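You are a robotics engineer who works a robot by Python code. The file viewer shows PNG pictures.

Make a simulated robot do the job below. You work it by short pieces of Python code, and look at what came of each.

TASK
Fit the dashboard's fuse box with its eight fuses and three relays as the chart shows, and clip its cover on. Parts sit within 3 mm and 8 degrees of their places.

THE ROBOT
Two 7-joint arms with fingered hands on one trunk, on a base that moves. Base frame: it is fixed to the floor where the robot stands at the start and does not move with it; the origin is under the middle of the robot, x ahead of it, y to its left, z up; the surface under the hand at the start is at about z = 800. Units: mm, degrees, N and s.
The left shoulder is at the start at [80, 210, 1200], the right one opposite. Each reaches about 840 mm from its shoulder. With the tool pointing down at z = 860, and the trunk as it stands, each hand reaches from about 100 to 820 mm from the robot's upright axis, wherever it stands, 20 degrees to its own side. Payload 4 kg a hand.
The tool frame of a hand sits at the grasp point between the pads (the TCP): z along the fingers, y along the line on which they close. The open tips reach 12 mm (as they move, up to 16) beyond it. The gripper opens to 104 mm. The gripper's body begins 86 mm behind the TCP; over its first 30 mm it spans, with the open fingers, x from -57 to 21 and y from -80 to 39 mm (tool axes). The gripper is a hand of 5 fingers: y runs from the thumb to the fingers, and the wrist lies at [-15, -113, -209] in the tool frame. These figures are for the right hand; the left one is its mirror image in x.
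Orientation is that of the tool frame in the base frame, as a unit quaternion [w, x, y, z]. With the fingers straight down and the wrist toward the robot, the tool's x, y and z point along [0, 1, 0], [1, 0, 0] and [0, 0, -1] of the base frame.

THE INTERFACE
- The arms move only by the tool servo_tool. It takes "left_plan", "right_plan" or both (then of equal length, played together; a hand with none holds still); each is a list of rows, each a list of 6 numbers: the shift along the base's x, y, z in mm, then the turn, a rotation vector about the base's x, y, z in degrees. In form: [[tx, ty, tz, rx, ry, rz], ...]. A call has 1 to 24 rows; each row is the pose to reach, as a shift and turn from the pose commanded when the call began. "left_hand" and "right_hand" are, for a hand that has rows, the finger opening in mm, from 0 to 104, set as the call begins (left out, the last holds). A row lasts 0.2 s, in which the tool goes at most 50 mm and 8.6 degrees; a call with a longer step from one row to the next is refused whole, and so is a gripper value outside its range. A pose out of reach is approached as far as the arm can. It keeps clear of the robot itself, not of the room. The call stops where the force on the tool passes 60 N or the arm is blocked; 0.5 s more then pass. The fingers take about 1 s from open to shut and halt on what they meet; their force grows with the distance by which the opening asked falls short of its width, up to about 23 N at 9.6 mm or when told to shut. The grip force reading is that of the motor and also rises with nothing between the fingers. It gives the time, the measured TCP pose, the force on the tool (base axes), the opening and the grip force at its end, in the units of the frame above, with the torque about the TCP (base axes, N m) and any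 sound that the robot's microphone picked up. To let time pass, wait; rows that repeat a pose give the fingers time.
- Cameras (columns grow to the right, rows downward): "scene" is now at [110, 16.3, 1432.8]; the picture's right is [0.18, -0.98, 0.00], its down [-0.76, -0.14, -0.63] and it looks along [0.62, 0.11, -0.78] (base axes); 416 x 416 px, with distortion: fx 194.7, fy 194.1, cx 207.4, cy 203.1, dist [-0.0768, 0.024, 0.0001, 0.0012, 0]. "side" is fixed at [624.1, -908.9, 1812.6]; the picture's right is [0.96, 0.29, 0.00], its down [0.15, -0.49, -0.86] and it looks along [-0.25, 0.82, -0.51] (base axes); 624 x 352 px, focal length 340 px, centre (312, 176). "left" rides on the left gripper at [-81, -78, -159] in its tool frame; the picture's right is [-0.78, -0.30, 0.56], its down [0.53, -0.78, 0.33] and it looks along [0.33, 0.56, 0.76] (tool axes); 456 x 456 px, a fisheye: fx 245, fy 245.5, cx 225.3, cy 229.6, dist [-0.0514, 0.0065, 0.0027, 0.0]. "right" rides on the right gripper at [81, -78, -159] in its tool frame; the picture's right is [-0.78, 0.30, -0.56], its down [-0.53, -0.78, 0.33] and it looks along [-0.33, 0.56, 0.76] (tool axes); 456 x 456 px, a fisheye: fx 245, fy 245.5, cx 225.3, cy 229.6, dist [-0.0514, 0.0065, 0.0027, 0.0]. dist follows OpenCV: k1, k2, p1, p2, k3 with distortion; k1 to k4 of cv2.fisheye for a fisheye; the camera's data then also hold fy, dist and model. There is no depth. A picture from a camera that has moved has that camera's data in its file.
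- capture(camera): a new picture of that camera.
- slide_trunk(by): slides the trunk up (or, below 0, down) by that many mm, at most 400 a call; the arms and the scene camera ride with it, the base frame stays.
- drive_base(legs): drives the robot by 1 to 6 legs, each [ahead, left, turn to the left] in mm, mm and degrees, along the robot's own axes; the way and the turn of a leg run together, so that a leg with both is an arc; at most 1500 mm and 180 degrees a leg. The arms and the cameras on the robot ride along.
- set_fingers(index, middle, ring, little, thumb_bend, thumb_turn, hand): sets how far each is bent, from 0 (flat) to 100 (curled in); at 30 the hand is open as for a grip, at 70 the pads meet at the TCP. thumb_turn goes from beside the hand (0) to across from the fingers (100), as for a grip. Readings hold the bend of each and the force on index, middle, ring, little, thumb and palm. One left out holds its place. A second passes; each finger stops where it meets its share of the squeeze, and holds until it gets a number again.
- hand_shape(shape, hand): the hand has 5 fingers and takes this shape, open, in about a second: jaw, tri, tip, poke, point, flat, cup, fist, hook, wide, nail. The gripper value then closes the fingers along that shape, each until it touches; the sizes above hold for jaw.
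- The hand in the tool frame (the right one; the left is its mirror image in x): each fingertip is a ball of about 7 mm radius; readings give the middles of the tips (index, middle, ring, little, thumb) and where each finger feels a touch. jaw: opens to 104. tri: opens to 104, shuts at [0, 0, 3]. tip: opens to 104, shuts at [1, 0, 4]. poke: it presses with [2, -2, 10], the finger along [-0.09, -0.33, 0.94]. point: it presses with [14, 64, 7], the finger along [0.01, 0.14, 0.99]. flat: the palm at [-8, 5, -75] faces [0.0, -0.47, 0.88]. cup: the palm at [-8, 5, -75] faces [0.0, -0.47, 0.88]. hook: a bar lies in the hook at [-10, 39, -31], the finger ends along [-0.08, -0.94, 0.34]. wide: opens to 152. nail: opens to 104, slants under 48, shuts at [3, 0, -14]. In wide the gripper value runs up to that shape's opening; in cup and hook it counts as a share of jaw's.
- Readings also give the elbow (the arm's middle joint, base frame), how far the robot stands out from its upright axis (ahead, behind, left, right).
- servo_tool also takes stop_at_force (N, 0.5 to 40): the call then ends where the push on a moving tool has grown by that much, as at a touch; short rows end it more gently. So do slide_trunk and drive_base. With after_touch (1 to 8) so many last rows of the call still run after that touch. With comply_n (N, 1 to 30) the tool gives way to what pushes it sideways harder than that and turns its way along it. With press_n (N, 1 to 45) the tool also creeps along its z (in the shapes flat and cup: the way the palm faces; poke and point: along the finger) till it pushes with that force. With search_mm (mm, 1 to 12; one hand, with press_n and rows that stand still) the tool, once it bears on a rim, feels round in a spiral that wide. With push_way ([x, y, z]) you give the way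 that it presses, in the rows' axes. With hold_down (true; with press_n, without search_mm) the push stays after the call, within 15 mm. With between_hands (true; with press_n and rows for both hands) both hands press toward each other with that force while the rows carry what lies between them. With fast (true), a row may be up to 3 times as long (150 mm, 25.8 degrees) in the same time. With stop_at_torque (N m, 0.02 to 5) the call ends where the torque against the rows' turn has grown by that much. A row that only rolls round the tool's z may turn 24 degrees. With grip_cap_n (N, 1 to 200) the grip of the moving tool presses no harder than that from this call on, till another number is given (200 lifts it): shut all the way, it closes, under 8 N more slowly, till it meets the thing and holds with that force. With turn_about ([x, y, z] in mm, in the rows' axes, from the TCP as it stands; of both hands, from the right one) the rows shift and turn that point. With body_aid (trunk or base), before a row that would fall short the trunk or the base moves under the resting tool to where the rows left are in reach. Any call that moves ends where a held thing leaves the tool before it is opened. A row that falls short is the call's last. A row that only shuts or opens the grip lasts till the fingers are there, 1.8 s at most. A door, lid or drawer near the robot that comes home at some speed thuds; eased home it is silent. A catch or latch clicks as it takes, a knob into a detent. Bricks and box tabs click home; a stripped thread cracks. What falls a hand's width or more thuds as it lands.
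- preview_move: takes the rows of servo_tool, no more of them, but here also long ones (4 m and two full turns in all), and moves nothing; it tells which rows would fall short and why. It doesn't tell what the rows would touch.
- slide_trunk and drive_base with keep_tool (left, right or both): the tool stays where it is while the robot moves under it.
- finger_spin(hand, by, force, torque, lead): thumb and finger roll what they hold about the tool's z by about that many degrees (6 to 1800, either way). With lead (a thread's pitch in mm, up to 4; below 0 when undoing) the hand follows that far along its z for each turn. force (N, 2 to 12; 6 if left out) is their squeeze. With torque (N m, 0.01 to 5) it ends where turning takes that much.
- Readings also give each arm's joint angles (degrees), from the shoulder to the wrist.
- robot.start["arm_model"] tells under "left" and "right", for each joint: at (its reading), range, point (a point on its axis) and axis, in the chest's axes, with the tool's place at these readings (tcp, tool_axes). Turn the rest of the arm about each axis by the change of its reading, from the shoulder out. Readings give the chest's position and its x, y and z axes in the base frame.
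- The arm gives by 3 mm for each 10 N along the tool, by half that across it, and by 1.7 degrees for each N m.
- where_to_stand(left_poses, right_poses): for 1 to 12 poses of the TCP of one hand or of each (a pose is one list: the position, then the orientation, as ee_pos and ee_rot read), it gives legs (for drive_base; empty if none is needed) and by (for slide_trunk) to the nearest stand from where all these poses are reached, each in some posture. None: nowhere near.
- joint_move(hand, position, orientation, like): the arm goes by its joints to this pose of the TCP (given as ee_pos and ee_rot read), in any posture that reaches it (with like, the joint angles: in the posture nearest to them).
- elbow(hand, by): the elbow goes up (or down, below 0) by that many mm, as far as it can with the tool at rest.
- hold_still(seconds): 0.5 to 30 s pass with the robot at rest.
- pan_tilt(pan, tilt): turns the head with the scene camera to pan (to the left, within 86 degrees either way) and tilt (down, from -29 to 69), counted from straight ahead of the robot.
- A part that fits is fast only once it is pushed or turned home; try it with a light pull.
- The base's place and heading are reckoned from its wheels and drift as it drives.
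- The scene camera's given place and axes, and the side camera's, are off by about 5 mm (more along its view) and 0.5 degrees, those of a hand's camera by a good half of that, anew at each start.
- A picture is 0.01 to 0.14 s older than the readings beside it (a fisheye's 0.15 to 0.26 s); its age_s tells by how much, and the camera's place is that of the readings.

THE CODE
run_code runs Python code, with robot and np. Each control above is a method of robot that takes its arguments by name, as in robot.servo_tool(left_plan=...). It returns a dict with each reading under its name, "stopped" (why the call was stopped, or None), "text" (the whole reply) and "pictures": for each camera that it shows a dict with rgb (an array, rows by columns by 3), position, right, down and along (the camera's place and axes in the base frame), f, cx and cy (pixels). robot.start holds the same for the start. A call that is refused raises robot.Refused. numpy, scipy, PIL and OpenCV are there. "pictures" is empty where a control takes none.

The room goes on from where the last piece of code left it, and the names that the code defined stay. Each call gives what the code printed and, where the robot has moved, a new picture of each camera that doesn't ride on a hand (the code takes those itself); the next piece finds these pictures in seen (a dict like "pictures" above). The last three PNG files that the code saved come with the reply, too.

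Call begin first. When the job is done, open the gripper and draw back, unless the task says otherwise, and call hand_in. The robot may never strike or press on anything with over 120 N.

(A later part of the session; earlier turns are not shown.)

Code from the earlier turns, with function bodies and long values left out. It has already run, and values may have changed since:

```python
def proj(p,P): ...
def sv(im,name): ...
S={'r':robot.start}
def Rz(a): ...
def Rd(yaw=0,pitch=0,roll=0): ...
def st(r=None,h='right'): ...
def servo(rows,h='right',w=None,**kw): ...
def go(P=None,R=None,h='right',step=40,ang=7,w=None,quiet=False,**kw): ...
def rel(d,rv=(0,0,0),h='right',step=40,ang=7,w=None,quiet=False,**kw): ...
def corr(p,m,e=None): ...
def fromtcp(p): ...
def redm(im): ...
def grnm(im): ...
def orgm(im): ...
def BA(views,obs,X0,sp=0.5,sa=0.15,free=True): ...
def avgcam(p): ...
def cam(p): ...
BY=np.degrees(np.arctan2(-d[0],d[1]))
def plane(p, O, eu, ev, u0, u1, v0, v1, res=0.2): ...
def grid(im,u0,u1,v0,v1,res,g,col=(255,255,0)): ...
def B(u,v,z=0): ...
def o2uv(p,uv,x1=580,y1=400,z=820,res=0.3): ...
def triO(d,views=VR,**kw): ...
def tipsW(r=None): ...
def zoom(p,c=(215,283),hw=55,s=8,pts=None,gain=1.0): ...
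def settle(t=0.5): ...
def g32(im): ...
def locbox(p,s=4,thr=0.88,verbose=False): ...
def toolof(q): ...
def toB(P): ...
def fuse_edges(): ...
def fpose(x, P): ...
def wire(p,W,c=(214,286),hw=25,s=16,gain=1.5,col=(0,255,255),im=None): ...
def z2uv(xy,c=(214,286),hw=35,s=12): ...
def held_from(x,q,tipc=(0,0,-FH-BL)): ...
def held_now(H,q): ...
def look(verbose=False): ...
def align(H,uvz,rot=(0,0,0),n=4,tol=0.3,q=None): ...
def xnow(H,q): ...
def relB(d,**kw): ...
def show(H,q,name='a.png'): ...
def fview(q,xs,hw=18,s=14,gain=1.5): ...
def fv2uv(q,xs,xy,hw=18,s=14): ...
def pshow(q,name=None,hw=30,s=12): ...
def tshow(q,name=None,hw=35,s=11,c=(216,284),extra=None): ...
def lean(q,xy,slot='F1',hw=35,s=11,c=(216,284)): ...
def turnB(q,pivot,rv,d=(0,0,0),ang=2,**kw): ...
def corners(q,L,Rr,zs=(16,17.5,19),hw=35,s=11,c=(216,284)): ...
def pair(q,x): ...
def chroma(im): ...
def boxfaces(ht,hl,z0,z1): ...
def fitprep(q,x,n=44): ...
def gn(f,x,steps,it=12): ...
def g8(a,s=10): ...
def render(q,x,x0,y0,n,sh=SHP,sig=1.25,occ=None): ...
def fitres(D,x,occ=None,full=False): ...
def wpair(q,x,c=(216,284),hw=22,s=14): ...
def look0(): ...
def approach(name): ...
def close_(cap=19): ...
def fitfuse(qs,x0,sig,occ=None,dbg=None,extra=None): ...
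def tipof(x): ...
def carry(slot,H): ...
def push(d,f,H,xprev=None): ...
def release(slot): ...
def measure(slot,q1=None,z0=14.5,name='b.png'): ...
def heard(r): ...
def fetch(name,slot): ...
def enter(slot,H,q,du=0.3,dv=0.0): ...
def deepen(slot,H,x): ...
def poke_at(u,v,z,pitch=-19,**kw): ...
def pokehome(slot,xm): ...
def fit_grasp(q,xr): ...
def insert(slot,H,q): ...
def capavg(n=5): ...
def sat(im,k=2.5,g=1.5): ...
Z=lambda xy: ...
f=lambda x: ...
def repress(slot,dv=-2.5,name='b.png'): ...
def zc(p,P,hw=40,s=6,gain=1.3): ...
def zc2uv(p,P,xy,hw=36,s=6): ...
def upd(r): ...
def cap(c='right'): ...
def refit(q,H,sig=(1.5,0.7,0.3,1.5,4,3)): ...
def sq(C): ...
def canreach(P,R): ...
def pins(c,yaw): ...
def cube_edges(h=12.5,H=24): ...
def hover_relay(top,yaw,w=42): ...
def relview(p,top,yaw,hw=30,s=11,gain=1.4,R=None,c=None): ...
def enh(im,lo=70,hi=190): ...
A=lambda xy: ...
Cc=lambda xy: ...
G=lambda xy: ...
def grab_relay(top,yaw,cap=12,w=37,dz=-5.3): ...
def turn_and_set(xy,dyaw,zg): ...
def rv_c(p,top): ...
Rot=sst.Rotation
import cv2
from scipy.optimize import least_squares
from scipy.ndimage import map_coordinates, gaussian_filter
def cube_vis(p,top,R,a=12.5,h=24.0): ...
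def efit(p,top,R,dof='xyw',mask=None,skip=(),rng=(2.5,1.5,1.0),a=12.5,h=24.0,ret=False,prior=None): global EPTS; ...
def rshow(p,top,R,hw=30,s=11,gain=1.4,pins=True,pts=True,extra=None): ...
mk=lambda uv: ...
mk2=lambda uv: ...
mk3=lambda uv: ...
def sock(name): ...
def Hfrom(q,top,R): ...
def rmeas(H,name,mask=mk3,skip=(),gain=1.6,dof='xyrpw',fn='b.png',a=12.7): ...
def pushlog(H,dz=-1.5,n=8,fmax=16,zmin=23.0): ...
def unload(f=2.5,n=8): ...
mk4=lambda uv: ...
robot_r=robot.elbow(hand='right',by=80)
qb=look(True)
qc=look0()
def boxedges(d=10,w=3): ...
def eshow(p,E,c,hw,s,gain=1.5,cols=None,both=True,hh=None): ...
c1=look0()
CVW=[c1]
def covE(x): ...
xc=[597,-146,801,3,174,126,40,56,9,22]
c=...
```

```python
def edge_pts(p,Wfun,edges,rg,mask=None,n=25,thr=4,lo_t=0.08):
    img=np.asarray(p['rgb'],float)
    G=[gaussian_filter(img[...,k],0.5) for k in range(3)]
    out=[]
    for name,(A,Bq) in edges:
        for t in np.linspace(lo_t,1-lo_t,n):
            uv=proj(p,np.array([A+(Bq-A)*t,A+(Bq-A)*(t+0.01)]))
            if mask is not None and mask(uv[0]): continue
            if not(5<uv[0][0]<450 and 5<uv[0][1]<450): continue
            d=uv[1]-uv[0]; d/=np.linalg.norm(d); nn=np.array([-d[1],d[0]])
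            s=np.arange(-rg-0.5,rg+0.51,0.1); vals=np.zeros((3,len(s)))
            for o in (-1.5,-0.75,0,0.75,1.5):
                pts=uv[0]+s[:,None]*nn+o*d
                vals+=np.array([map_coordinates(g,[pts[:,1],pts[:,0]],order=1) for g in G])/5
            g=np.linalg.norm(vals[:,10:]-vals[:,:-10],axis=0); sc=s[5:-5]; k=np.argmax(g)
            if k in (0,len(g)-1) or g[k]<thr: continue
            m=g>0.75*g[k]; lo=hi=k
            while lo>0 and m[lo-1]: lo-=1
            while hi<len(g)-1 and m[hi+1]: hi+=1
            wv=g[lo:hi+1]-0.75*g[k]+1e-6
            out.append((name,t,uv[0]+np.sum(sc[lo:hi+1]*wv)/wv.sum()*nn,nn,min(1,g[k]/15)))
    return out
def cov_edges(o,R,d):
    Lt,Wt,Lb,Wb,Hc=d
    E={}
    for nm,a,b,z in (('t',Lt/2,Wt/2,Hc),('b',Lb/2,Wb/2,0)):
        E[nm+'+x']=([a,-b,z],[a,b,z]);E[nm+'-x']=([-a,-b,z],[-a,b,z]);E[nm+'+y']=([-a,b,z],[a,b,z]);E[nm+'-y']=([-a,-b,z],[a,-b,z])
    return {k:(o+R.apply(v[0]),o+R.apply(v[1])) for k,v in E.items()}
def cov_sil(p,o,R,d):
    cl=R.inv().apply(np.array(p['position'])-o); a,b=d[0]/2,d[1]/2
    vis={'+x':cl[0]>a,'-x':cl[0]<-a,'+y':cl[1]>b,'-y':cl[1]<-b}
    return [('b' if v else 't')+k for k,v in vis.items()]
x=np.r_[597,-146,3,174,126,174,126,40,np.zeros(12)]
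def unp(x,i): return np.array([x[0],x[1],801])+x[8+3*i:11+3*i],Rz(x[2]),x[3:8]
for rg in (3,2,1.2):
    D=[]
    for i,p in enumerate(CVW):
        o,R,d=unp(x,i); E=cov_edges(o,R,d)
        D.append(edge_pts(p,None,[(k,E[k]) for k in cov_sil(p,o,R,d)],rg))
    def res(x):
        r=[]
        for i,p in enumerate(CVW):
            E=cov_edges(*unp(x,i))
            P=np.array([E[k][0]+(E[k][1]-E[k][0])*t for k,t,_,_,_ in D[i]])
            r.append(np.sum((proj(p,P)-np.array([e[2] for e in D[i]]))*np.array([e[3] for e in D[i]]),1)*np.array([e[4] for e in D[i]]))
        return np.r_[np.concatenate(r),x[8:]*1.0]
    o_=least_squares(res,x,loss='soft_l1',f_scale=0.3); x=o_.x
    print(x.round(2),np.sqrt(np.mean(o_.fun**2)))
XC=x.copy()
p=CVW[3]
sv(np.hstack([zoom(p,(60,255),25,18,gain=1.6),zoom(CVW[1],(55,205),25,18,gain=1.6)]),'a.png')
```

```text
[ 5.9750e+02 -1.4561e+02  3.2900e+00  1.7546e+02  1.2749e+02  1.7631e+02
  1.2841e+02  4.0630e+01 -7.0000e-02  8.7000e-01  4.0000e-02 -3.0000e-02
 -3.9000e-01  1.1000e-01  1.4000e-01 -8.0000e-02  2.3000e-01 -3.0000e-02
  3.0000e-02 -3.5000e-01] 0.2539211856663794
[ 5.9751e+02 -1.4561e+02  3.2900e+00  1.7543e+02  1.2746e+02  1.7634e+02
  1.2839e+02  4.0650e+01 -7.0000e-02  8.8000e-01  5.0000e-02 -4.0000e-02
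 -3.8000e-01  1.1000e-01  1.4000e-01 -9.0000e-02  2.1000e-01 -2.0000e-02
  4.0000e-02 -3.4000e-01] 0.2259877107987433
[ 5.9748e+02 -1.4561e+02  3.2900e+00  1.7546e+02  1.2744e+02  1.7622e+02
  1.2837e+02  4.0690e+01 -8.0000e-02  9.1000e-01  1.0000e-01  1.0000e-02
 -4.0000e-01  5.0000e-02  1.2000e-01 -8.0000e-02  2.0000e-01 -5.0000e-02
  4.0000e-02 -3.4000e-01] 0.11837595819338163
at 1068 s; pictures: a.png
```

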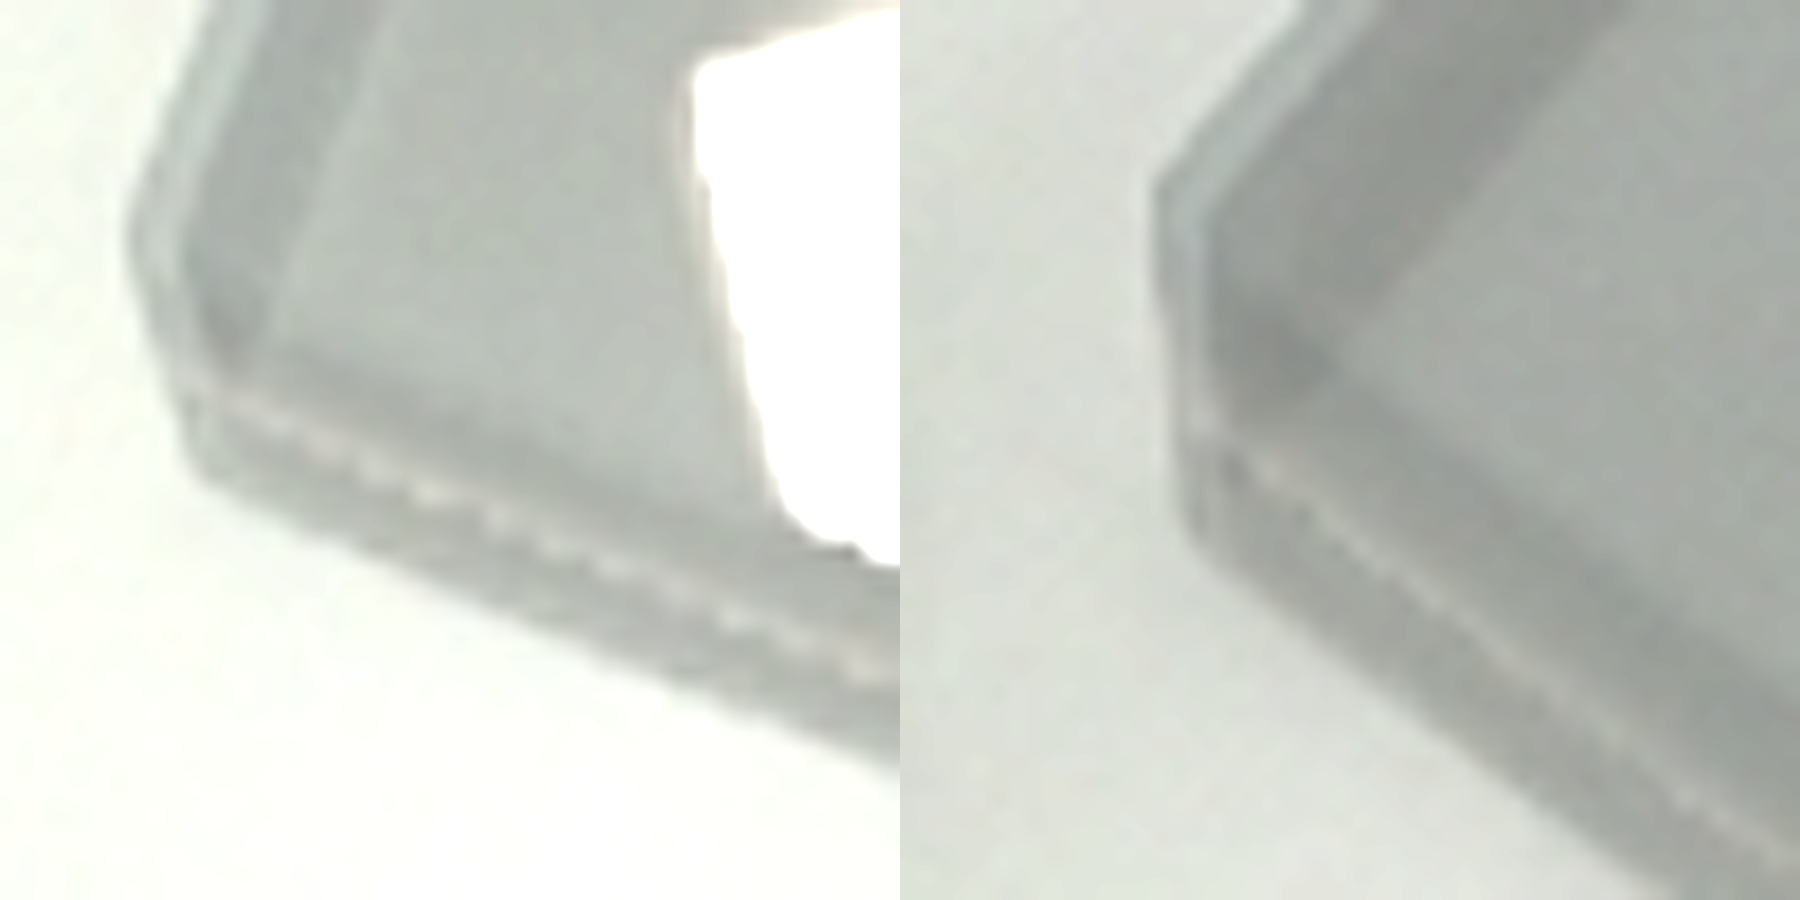

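```python
CD=XC[3:8].copy(); CO=np.array([597.5,-145.6,801.]); CYAW=3.29
go([530,-170,930],Rd(-60,-3),step=30,quiet=True,w=34)
go([570,-146,905],Rd(CYAW-90,-3),step=20,quiet=True)
go([597.5,-145.6,885],Rd(CYAW-90,-3),step=12); settle()
print(S['r']['right_elbow'],S['r']['right_joint angles'])
p=look0()
print('cam',np.round(p['position'],1))
def covfit(p,o,R,dof='xyw',mask=None,rgs=(3,2,1.2),prior=None,names=None,thr=4,n=30,extra=()):
    x=np.zeros(6); idx=['xyzrpw'.index(c) for c in dof]
    pv=o+R.apply([0,0,50.])
    def pose_(x):
        dR=Rot.from_rotvec(np.radians(x[3:6])); return pv+x[:3]+dR.apply(o-pv),dR*R
    for rg in rgs:
        oo,RR=pose_(x); E=cov_edges(oo,RR,CD)
        D=edge_pts(p,None,[(k,E[k]) for k in (names or cov_sil(p,oo,RR,CD))+list(extra)],rg,mask=mask,n=n,thr=thr)
        TT=np.array([e[2] for e in D]);NN=np.array([e[3] for e in D]);WW=np.array([e[4] for e in D])
        def raw(xx):
            E=cov_edges(*pose_(xx),CD)
            P=np.array([E[k][0]+(E[k][1]-E[k][0])*t for k,t,_,_,_ in D])
            return np.sum((proj(p,P)-TT)*NN,1)
        def res(y):
            xx=x.copy(); xx[idx]=y
            return np.r_[raw(xx)*WW,xx*(np.array(prior) if prior is not None else 0)]
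        o_=least_squares(res,x[idx],loss='soft_l1',f_scale=0.25); x[idx]=o_.x
    r=raw(x); nm=np.array([e[0] for e in D])
    J=o_.jac; sd=np.sqrt(np.diag(np.linalg.inv(J.T@J)))*0.2
    print('dx',x.round(2),'sd',sd.round(2),'rms',np.sqrt(np.mean(r**2)).round(2),{k:(int((nm==k).sum()),round(float(np.median(r[nm==k])),2)) for k in dict.fromkeys(nm.tolist())})
    global EPTS; EPTS=TT
    return pose_(x)
def covE2(o,R,hl=54,hw=8,hh=20):
    E=cov_edges(o,R,CD); L=[E[k] for k in ('t+x','t-x','t+y','t-y','b+x','b-x','b+y','b-y')]
    for z in (CD[4]+hh,CD[4]):
        P=[o+R.apply(v) for v in ([-hl/2,-hw/2,z],[hl/2,-hw/2,z],[hl/2,hw/2,z],[-hl/2,hw/2,z])]
        L+=[(P[i],P[(i+1)%4]) for i in range(4)]
    return L
def cshow(p,o,R,extra=(),gain=1.5,s=4,hw=112,c=None,pts=True,both=True):
    if c is None: c=np.round(proj(p,np.array([o+R.apply([0,0,25])]))[0]).astype(int)
    c=np.array(c)
    im=eshow(p,covE2(o,R)+list(extra),c,hw,s,gain=gain,both=both)
    if pts:
        for t in EPTS: cv2.circle(im,tuple(np.round((t-(c-hw))*s+[2*hw*s if both else 0,0]).astype(int).tolist()),2,(0,0,255),-1)
    print('origin',c-hw,'scale',s)
    return im
HPOLY=np.array([(212,240),(222,220),(250,196),(283,180),(312,180),(456,290),(456,456),(370,440),(300,310),(245,337),(200,322),(194,300),(204,285),(212,275)],np.float32)
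mkh=lambda uv: cv2.pointPolygonTest(HPOLY,(float(uv[0]),float(uv[1])),True)>-2
o1,Rc1=covfit(p,CO,Rz(CYAW),mask=mkh)
print(o1,Rc1.as_euler('zyx',degrees=True))
sv(cshow(p,o1,Rc1),'a.png')
```

```text
t 1072.1 pos [ 597.9 -147.   881.6] ypr [-86.4  -3.   -0.3] F [0.1, 0.0, 0.1] w 31.2 ff 0.0 stop None ["right joints allow a turn about the tool's z of: [60.0, -130.0]"]
[271.9, 5.5, 1077.8] [73.3, 66.9, -79.0, 67.0, 25.3, -82.8, 80.4]
cam [ 672.1  -54.  1039. ]
dx [-0.28 -0.25  0.    0.    0.   -0.04] sd [0.04 0.04 0.04] rms 0.23 {'t+x': (30, -0.1), 't-x': (11, 0.56), 'b+y': (30, 0.05), 't-y': (15, -0.29)}
[ 597.22138646 -145.85145128  801.        ] [ 3.2495325  0.        -0.       ]
origin [ 76 176] scale 4
at 1073 s; pictures: scene, side, a.png
```

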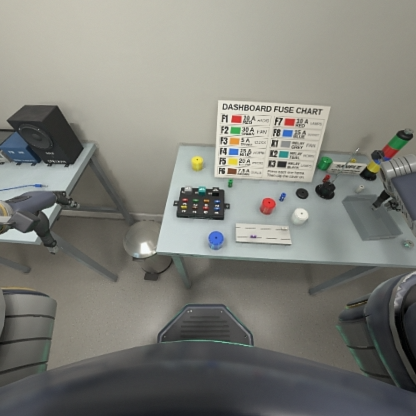

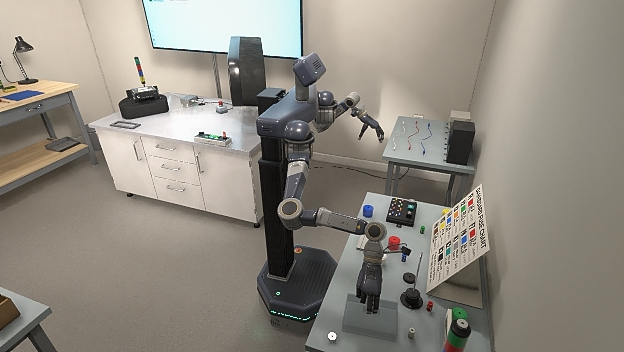

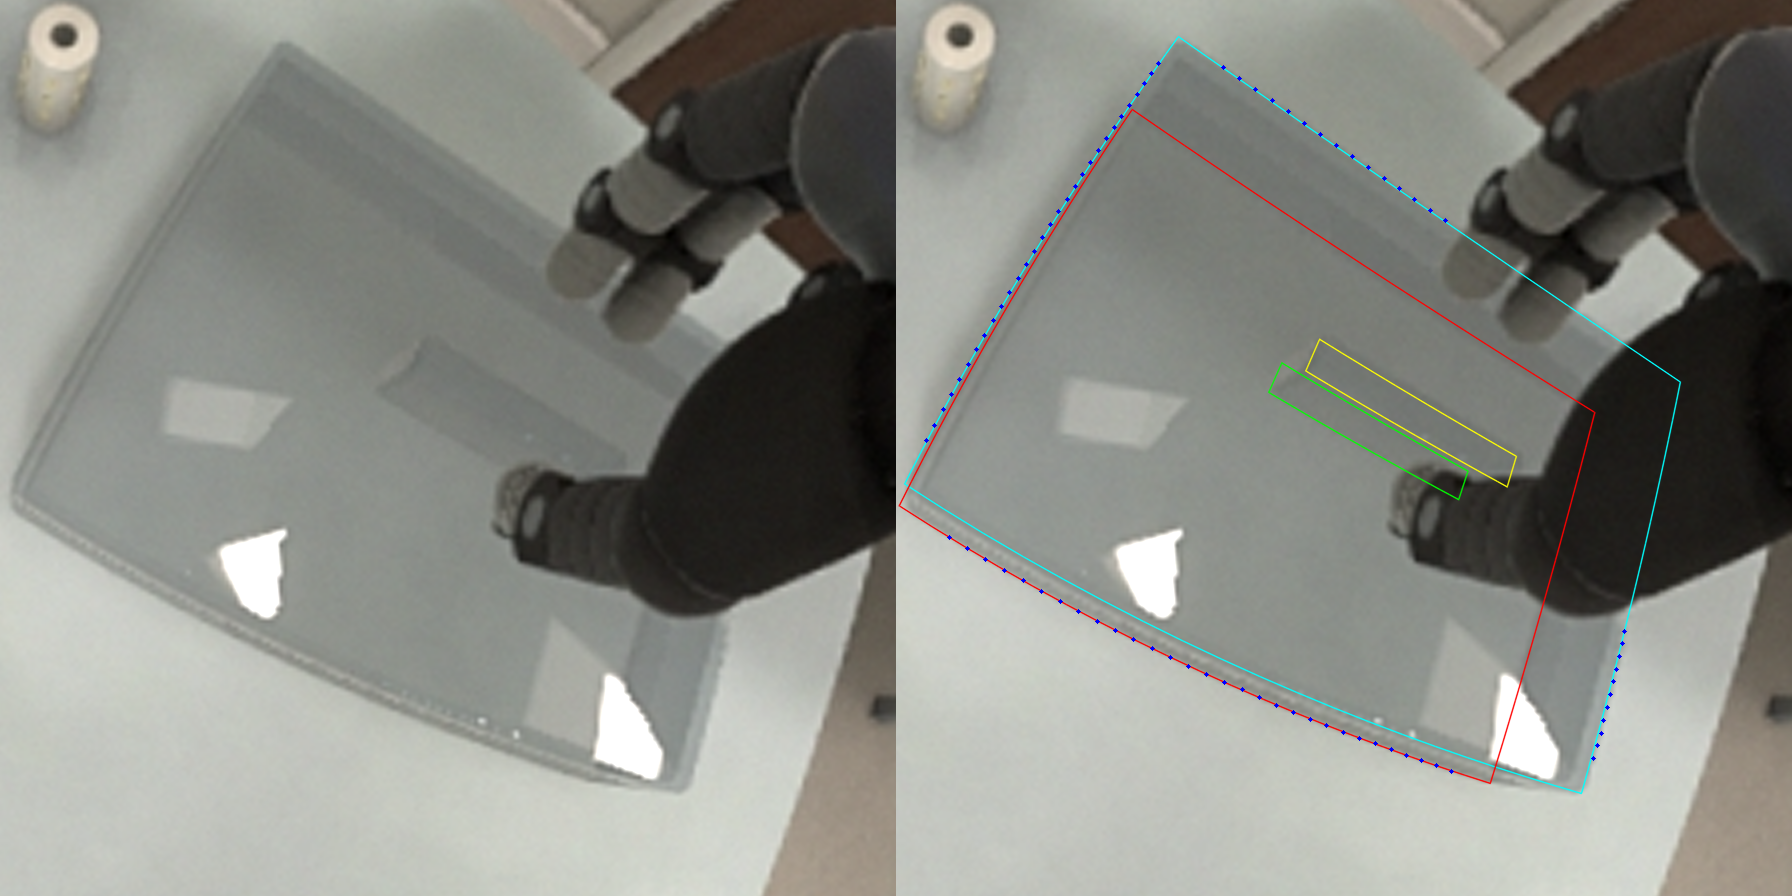

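```python
go([597.3,-145.8,868],Rd(CYAW-90,-3),step=4,stop_at_force=5,w=26); settle()
go([597.3,-145.8,855.5],Rd(CYAW-90,-3),step=2,stop_at_force=4); settle()
p=look0(); T,Rt=toolof(p); print(T)
o1,Rc1=covfit(p,CO,Rz(CYAW),mask=mkh)
print(o1,Rc1.as_euler('zyx',degrees=True), 'handle in tool',Rt.inv().apply(o1+[0,0,50]-T))
print(S['r']['right_fingertips'],S['r']['right_finger forces'],S['r']['right_mean force'])
sv(cshow(p,o1,Rc1,hw=125,s=3.6),'a.png')
pC0=p
```

```text
t 1074.5 pos [ 597.  -145.9  868.7] ypr [-86.9  -2.9  -0.3] F [-0.8, -0.1, 0.1] w 26.1 ff 0.0 stop None ["right joints allow a turn about the tool's z of: [60.0, -130.0]"]
t 1076.8 pos [ 596.5 -144.9  855. ] ypr [-86.5  -2.9   0.3] F [-0.1, 0.7, 0.0] w 26.1 ff 0.1 stop None ["right joints allow a turn about the tool's z of: [60.0, -130.0]"]
[ 596.52364665 -145.52516131  855.22856773]
dx [-0.41 -0.37  0.    0.    0.   -0.03] sd [0.04 0.04 0.04] rms 0.22 {'t+x': (30, -0.06), 't-x': (12, 0.25), 'b+y': (30, 0.05), 't-y': (13, -0.26)}
[ 597.09003762 -145.97368487  801.        ] [ 3.25734987  0.         -0.        ] handle in tool [0.51871354 0.26729186 4.24997042]
[[8.5, 19.3, 4.2], [-8.5, 20.6, 4.1], [-25.3, -7.5, -55.8], [-35.3, -8.1, -61.5], [-0.1, -20.9, 2.0]] [0.0, 0.0, 0.1, 0.1, 0.1, 0.1] [-0.08, 0.04, -0.39]
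origin [ 77 156] scale 3.6
at 1078 s; pictures: scene, side, a.png
```

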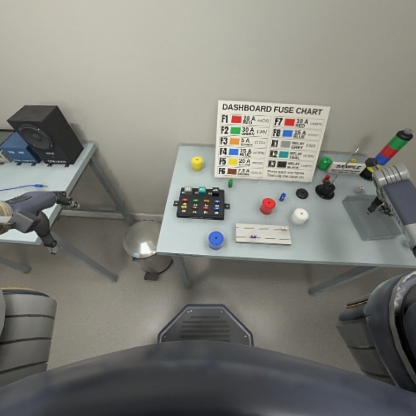

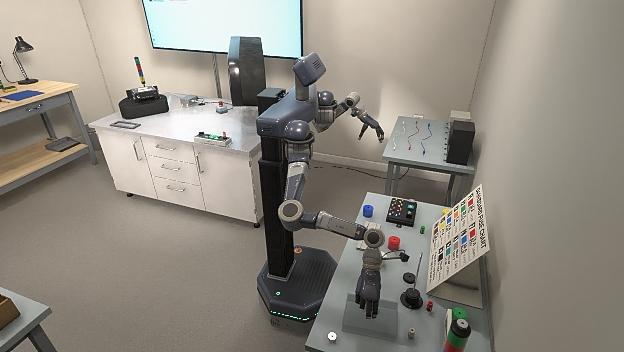

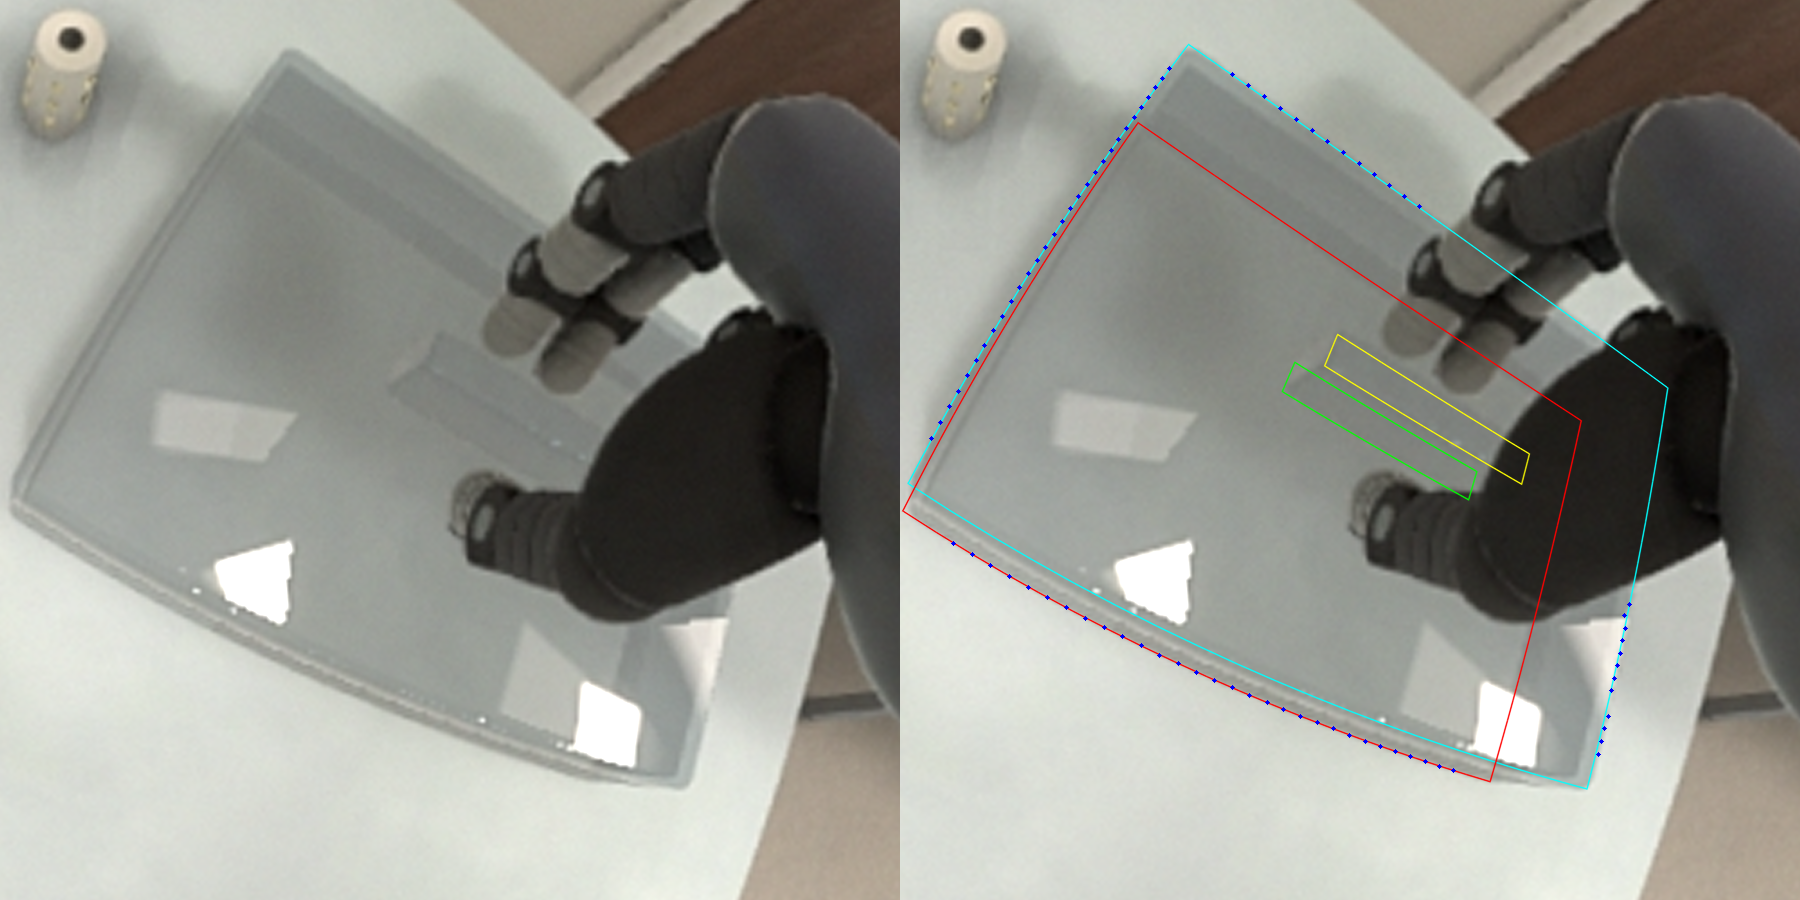

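```python
r=servo([[0]*6]*4,w=0,grip_cap_n=10); st()
r=servo([[0]*6]*3,w=0,grip_cap_n=20); settle(); st()
print(S['r']['right_fingertips'],S['r']['right_finger forces'],S['r']['right_mean force'])
pC1=look0()
o1,Rc1=covfit(pC1,o1,Rc1,mask=mkh)
print(o1,Rc1.as_euler('zyx',degrees=True))
o6,R6=covfit(pC1,o1,Rc1,dof='xyzrpw',mask=mkh)
HC=Hfrom(pC1,o1,Rc1); print(HC[0])
rel([0,0,15],step=2.5); settle(); print(S['r']['right_mean force'],S['r']['right_moment'])
p=look0(); T,Rt=toolof(p)
o2,Rc2=covfit(p,T+Rt.apply(HC[0]),Rt*HC[1],dof='xyzrpw',mask=mkh,rgs=(5,3,1.5))
print(o2,Rc2.as_euler('zyx',degrees=True))
sv(cshow(p,o2,Rc2,hw=125,s=3.6),'a.png')
```

```text
t 1079.9 pos [ 596.5 -144.8  854.8] ypr [-86.5  -2.9   0.3] F [1.0, -0.5, -0.3] w 6.8 ff 9.9 stop None ["right joints allow a turn about the tool's z of: [60.0, -130.0]"]
t 1081.1 pos [ 596.6 -144.9  854.9] ypr [-86.3  -2.9   0.3] F [-0.8, 0.1, 0.4] w 3.9 ff 20.0 stop None 
[[8.7, 7.7, 3.9], [-7.1, 8.9, 4.6], [-24.8, -4.8, -65.0], [-37.3, -6.3, -70.3], [-0.2, -11.2, 2.4]] [9.2, 9.6, 0.0, 0.0, 18.8, 0.1] [0.14, -0.16, -0.02]
dx [0.26 0.62 0.   0.   0.   2.64] sd [0.04 0.04 0.04] rms 0.18 {'t+x': (30, -0.07), 't-x': (11, 0.17), 'b+y': (30, 0.06), 't-y': (14, -0.23)}
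[ 597.35061329 -145.35174683  801.        ] [ 5.89351169  0.         -0.        ]
dx [-0.01 -0.28  0.5   0.52 -0.21  0.05] sd [0.04 0.29 0.09 0.39 0.15 0.04] rms 0.16 {'t+x': (30, -0.03), 't-x': (12, 0.0), 'b+y': (30, 0.01), 't-y': (14, -0.03)}
[ 0.68524538 -2.97555349 53.82161243]
t 1083.3 pos [ 598.5 -145.8  868.8] ypr [-86.5  -2.8   0.3] F [0.8, -0.5, -1.1] w 3.0 ff 19.8 stop None ["right joints allow a turn about the tool's z of: [60.0, -130.0]"]
[-0.19, -0.27, -1.08] [0.04, 0.04, -0.03]
dx [ 0.63 -0.67  0.3   1.88 -0.19 -5.48] sd [0.07 0.2  0.09 0.3  0.16 0.04] rms 0.12 {'t+x': (30, 0.0), 't-x': (14, -0.02), 'b+y': (30, -0.0), 't-y': (13, -0.01)}
[ 599.98330306 -144.89713373  815.9999806 ] [ 0.37378773 -0.37972381  1.8749436 ]
origin [ 76 156] scale 3.6
at 1084 s; pictures: scene, side, a.png
```

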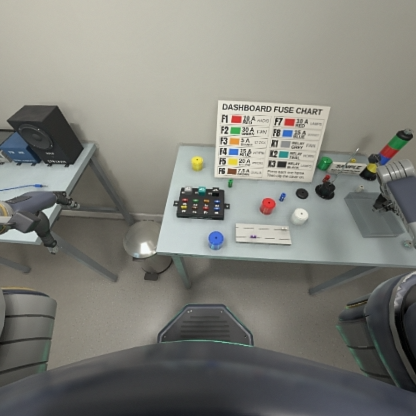

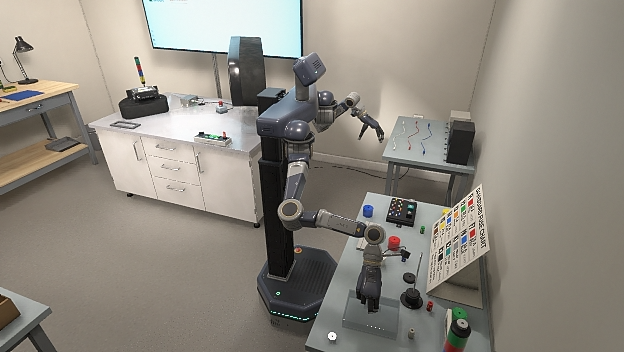

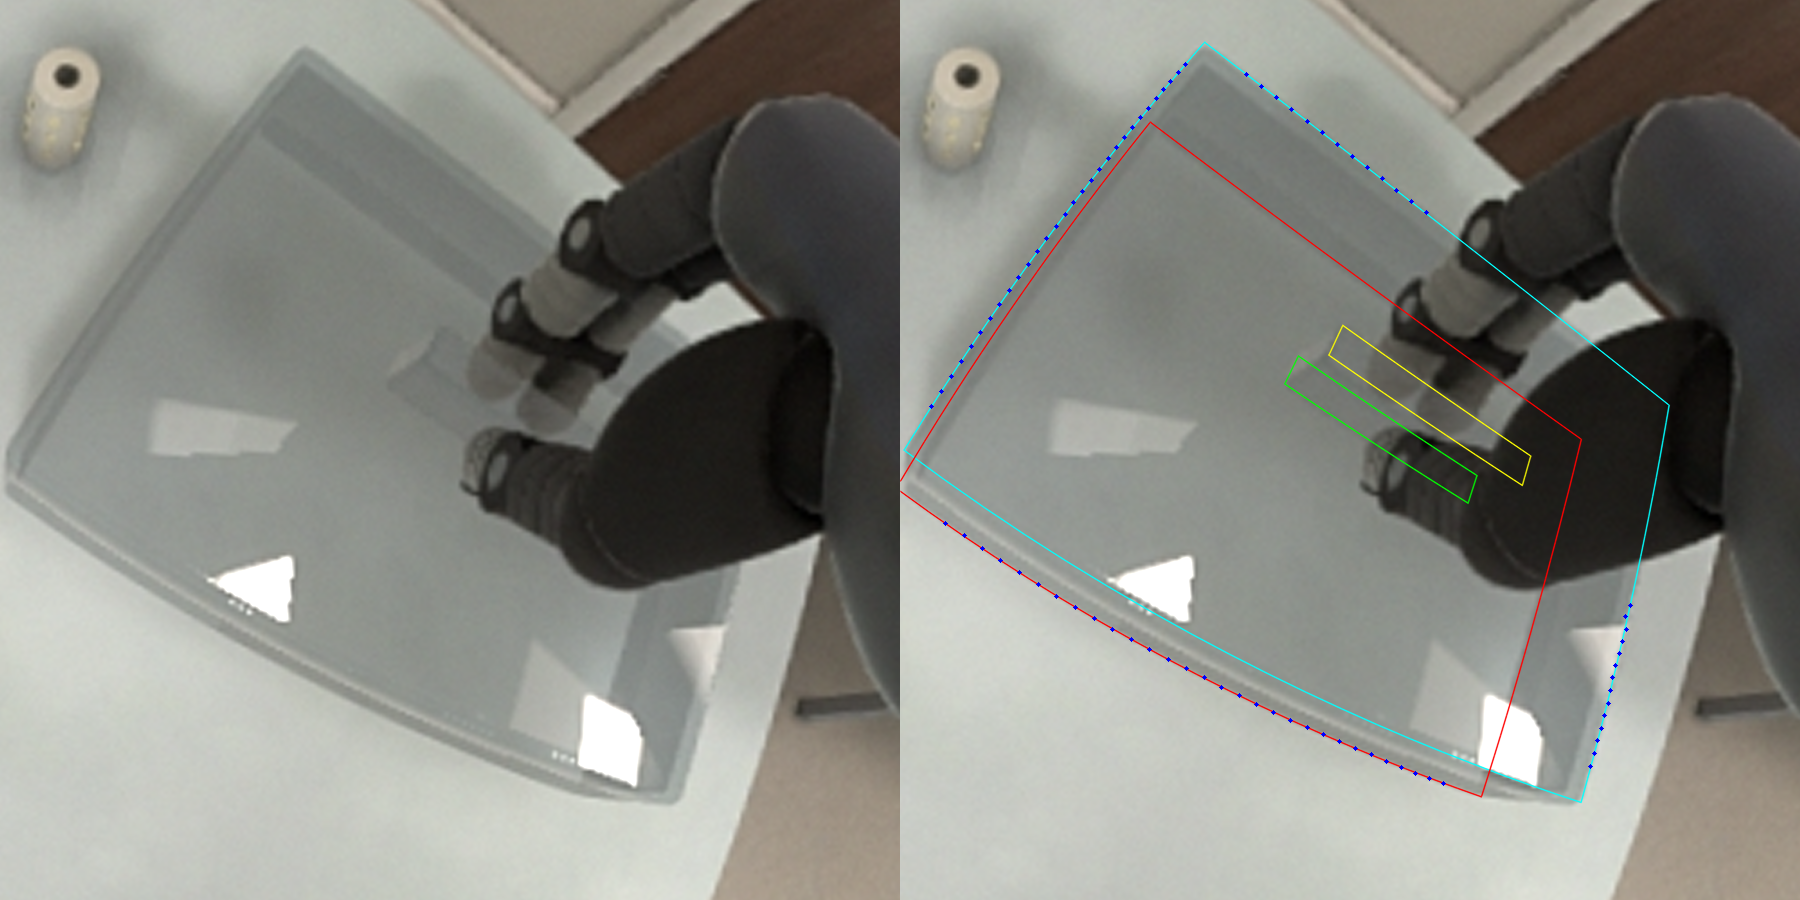

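```python
HC=Hfrom(p,o2,Rc2)
def cmeas0(tag=''):
    global HC
    p=look0(); T,Rt=toolof(p)
    import io,contextlib
    with contextlib.redirect_stdout(io.StringIO()) as f:
        o2,Rc2=covfit(p,T+Rt.apply(HC[0]),Rt*HC[1],dof='xyzrpw',mask=mkh,rgs=(5,3,1.5))
    HC=Hfrom(p,o2,Rc2)
    print(tag,S['r']['t'],'in tool',HC[0].round(2),'world ypr',Rc2.as_euler('zyx',degrees=True).round(2),'handyaw',S['r']['right_finger forces'][:2],S['r']['right_finger forces'][4],S['r']['right_gripper_width'],f.getvalue().split('rms')[1][:5])
    return p,o2,Rc2
for i in range(3): settle(); cmeas0('rest')
for i in range(3): rel([(-1)**i*3,0,0],step=1,quiet=True); cmeas0('move')
servo([[0]*6]*3,w=0,grip_cap_n=200); cmeas0('cap200')
for i in range(3): settle(); cmeas0('rest')
for i in range(4): rel([(-1)**(i+1)*3,0,0],step=1,quiet=True); cmeas0('move')
```

```text
rest 1085.3 in tool [ 1.6  -3.84 53.47] world ypr [ 0.37 -0.35  1.83] handyaw [9.7, 9.7] 19.2 2.9  0.12
rest 1086.3 in tool [ 1.57 -3.82 53.47] world ypr [ 0.36 -0.29  1.73] handyaw [8.7, 10.3] 19.0 2.9  0.13
rest 1087.3 in tool [ 1.26 -3.82 53.51] world ypr [ 0.44 -0.21  1.91] handyaw [8.6, 10.3] 19.0 2.9  0.1 
move 1088.5 in tool [ 1.24 -3.8  53.5 ] world ypr [ 0.51 -0.17  1.83] handyaw [8.7, 10.3] 19.0 2.9  0.11
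move 1090.1 in tool [ 1.22 -3.81 53.52] world ypr [ 0.51 -0.19  1.81] handyaw [8.7, 10.2] 18.9 2.9  0.11
move 1091.5 in tool [ 0.91 -3.71 53.44] world ypr [ 0.59 -0.21  1.67] handyaw [10.4, 9.9] 20.5 5.3  0.11
cap200 1092.8 in tool [ 2.77 -5.1  53.78] world ypr [ 2.01 -0.59  2.5 ] handyaw [8.2, 13.8] 21.7 3.3  0.09
rest 1093.8 in tool [ 3.18 -4.75 53.65] world ypr [ 2.55 -0.78  2.06] handyaw [10.6, 11.6] 22.0 3.6  0.12
rest 1094.9 in tool [ 3.31 -4.56 53.56] world ypr [ 2.45 -1.35  2.06] handyaw [10.5, 11.5] 21.8 3.9  0.18
rest 1095.9 in tool [ 0.31 -4.26 53.08] world ypr [-0.86 -0.05  2.79] handyaw [11.2, 9.9] 20.9 3.9  0.17
move 1097.2 in tool [ 1.000e-02 -4.310e+00  5.361e+01] world ypr [3.82 0.44 1.71] handyaw [10.8, 10.3] 21.0 3.6  0.11
move 1098.7 in tool [-1.57 -3.9  53.35] world ypr [2.29 0.25 1.92] handyaw [11.1, 10.3] 21.3 4.3  0.13
move 1100.3 in tool [-1.64 -3.85 53.38] world ypr [2.39 0.46 1.64] handyaw [9.4, 12.6] 22.0 3.8  0.12
move 1101.9 in tool [ 0.46 -2.79 53.46] world ypr [ 5.61 -0.06 -0.35] handyaw [9.2, 12.2] 21.5 2.6  0.16
at 1102 s; pictures: scene, side
```

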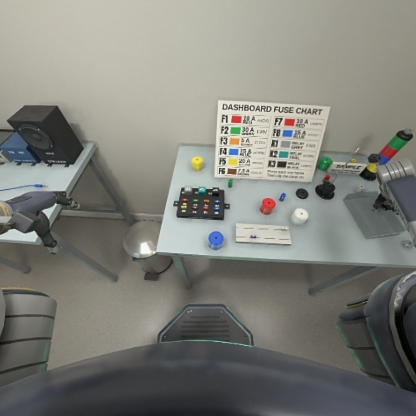

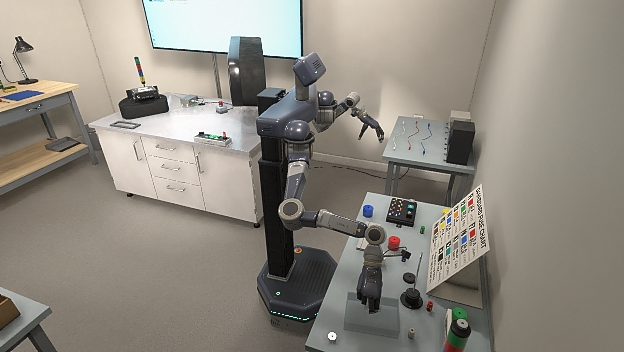

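```python
servo([[0]*6]*3,w=0,grip_cap_n=12); cmeas0('cap12')
for i in range(4): settle(); cmeas0('rest')
for i in range(4): rel([(-1)**(i)*3,0,0],step=1,quiet=True); cmeas0('move')
for i in range(2): rel([0,0,(-1)**(i)*10],step=3,quiet=True); cmeas0('movez')
```

```text
cap12 1103.4 in tool [-1.13 -2.72 53.7 ] world ypr [4.05 0.86 0.12] handyaw [5.9, 5.2] 11.2 4.8  0.19
rest 1104.4 in tool [-1.63 -2.59 53.68] world ypr [4.13 1.32 0.17] handyaw [5.9, 5.2] 11.3 4.9  0.17
rest 1105.4 in tool [-0.73 -2.77 53.78] world ypr [4.06 0.88 0.06] handyaw [6.1, 4.6] 10.6 4.8  0.15
rest 1106.4 in tool [-0.73 -2.77 53.78] world ypr [4.07 0.89 0.06] handyaw [6.0, 4.6] 10.7 4.8  0.15
rest 1107.5 in tool [-0.7  -2.78 53.77] world ypr [4.07 0.84 0.14] handyaw [6.0, 4.6] 10.6 4.8  0.14
move 1108.9 in tool [-0.59 -2.81 53.84] world ypr [2.1  1.12 0.08] handyaw [6.8, 4.5] 11.2 4.1  0.13
move 1110.2 in tool [-0.56 -2.84 53.85] world ypr [2.2  1.09 0.18] handyaw [6.9, 4.6] 11.5 4.1  0.13
move 1111.7 in tool [-0.12 -2.88 53.86] world ypr [3.5  0.5  0.34] handyaw [6.8, 4.7] 11.5 4.1  0.14
move 1113.1 in tool [-0.09 -2.88 53.85] world ypr [3.53 0.48 0.38] handyaw [7.0, 4.6] 11.6 4.1  0.14
movez 1114.6 in tool [ 0.5  -3.2  54.13] world ypr [ 2.13 -0.42  0.74] handyaw [7.1, 3.9] 11.2 3.5  0.14
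movez 1117.0 in tool [-0.51 -3.17 53.79] world ypr [2.42 0.74 0.71] handyaw [6.8, 5.1] 11.8 4.3  0.17
at 1117 s; pictures: scene, side
```

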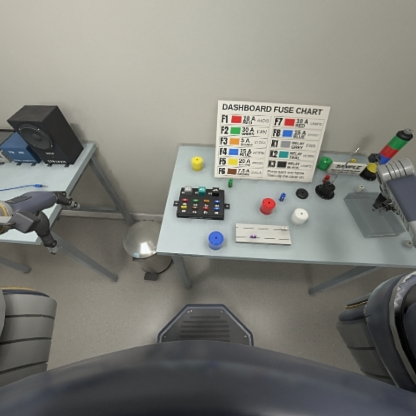

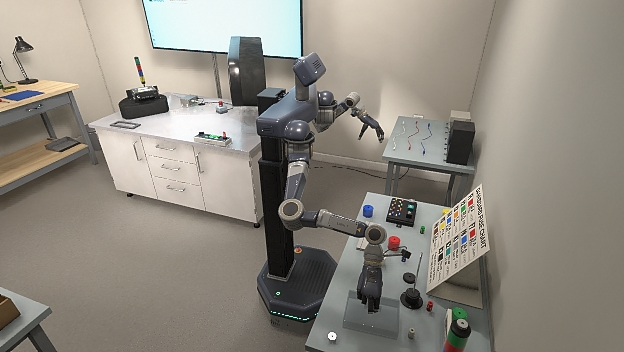

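```python
servo([[0]*6]*2,w=0,grip_cap_n=14)
go([590,-146,915],Rd(-86.7,-3),step=10,quiet=True)
go([560,-140,955],Rd(-86.7,-3),step=15,quiet=True)
go([550,-40,955],Rd(-45,-3),step=20,ang=4,quiet=True)
go([550,150,955],Rd(-3.8,-3),step=20,ang=4); 
p,o2,Rc2=cmeas0('mid')
print(S['r']['right_elbow'],S['r']['right_joint angles'])
go([600,380,955],Rd(-3.8,-3),step=25,quiet=True)
Pc=B(-3,0.85,0)
go([Pc[0]+2,Pc[1],945],Rd(-3.8,-3),step=20); settle()
print(S['r']['right_elbow'],S['r']['right_joint angles'])
p,o2,Rc2=cmeas0('box')
q=look(True)
sv(cshow(p,o2,Rc2,hw=125,s=3.6),'a.png')
```

```text
t 1126.0 pos [550.4 149.4 955.2] ypr [-4.  -2.7  0.4] F [0.2, 0.1, -0.8] w 4.5 ff 13.8 stop None ["right joints allow a turn about the tool's z of: [120.0, -210.0]"]
mid 1126.5 in tool [-1.14 -4.05 53.65] world ypr [83.35  1.73 -0.87] handyaw [6.8, 5.9] 12.9 4.5  0.11
[173.1, -1.6, 1086.9] [94.4, 68.2, -87.8, 123.1, 52.3, -68.8, 32.1]
t 1131.6 pos [662.1 493.9 947. ] ypr [-4.1 -2.9  0.1] F [-0.4, 0.1, -0.9] w 4.5 ff 13.8 stop None ["right joints allow a turn about the tool's z of: [120.0, -170.0]"]
[481.6, 197.3, 1087.5] [11.7, 69.3, -79.3, 91.4, 29.9, -91.6, 75.9]
box 1132.6 in tool [-0.38 -4.84 52.02] world ypr [85.79  4.84  0.92] handyaw [6.5, 6.2] 12.6 4.5  0.4 
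labels 9 e [ 0.07  0.1  -0.58  0.03  0.01 -0.  ] rms 0.04
origin [ 79 156] scale 3.6
at 1133 s; pictures: scene, side, a.png
```

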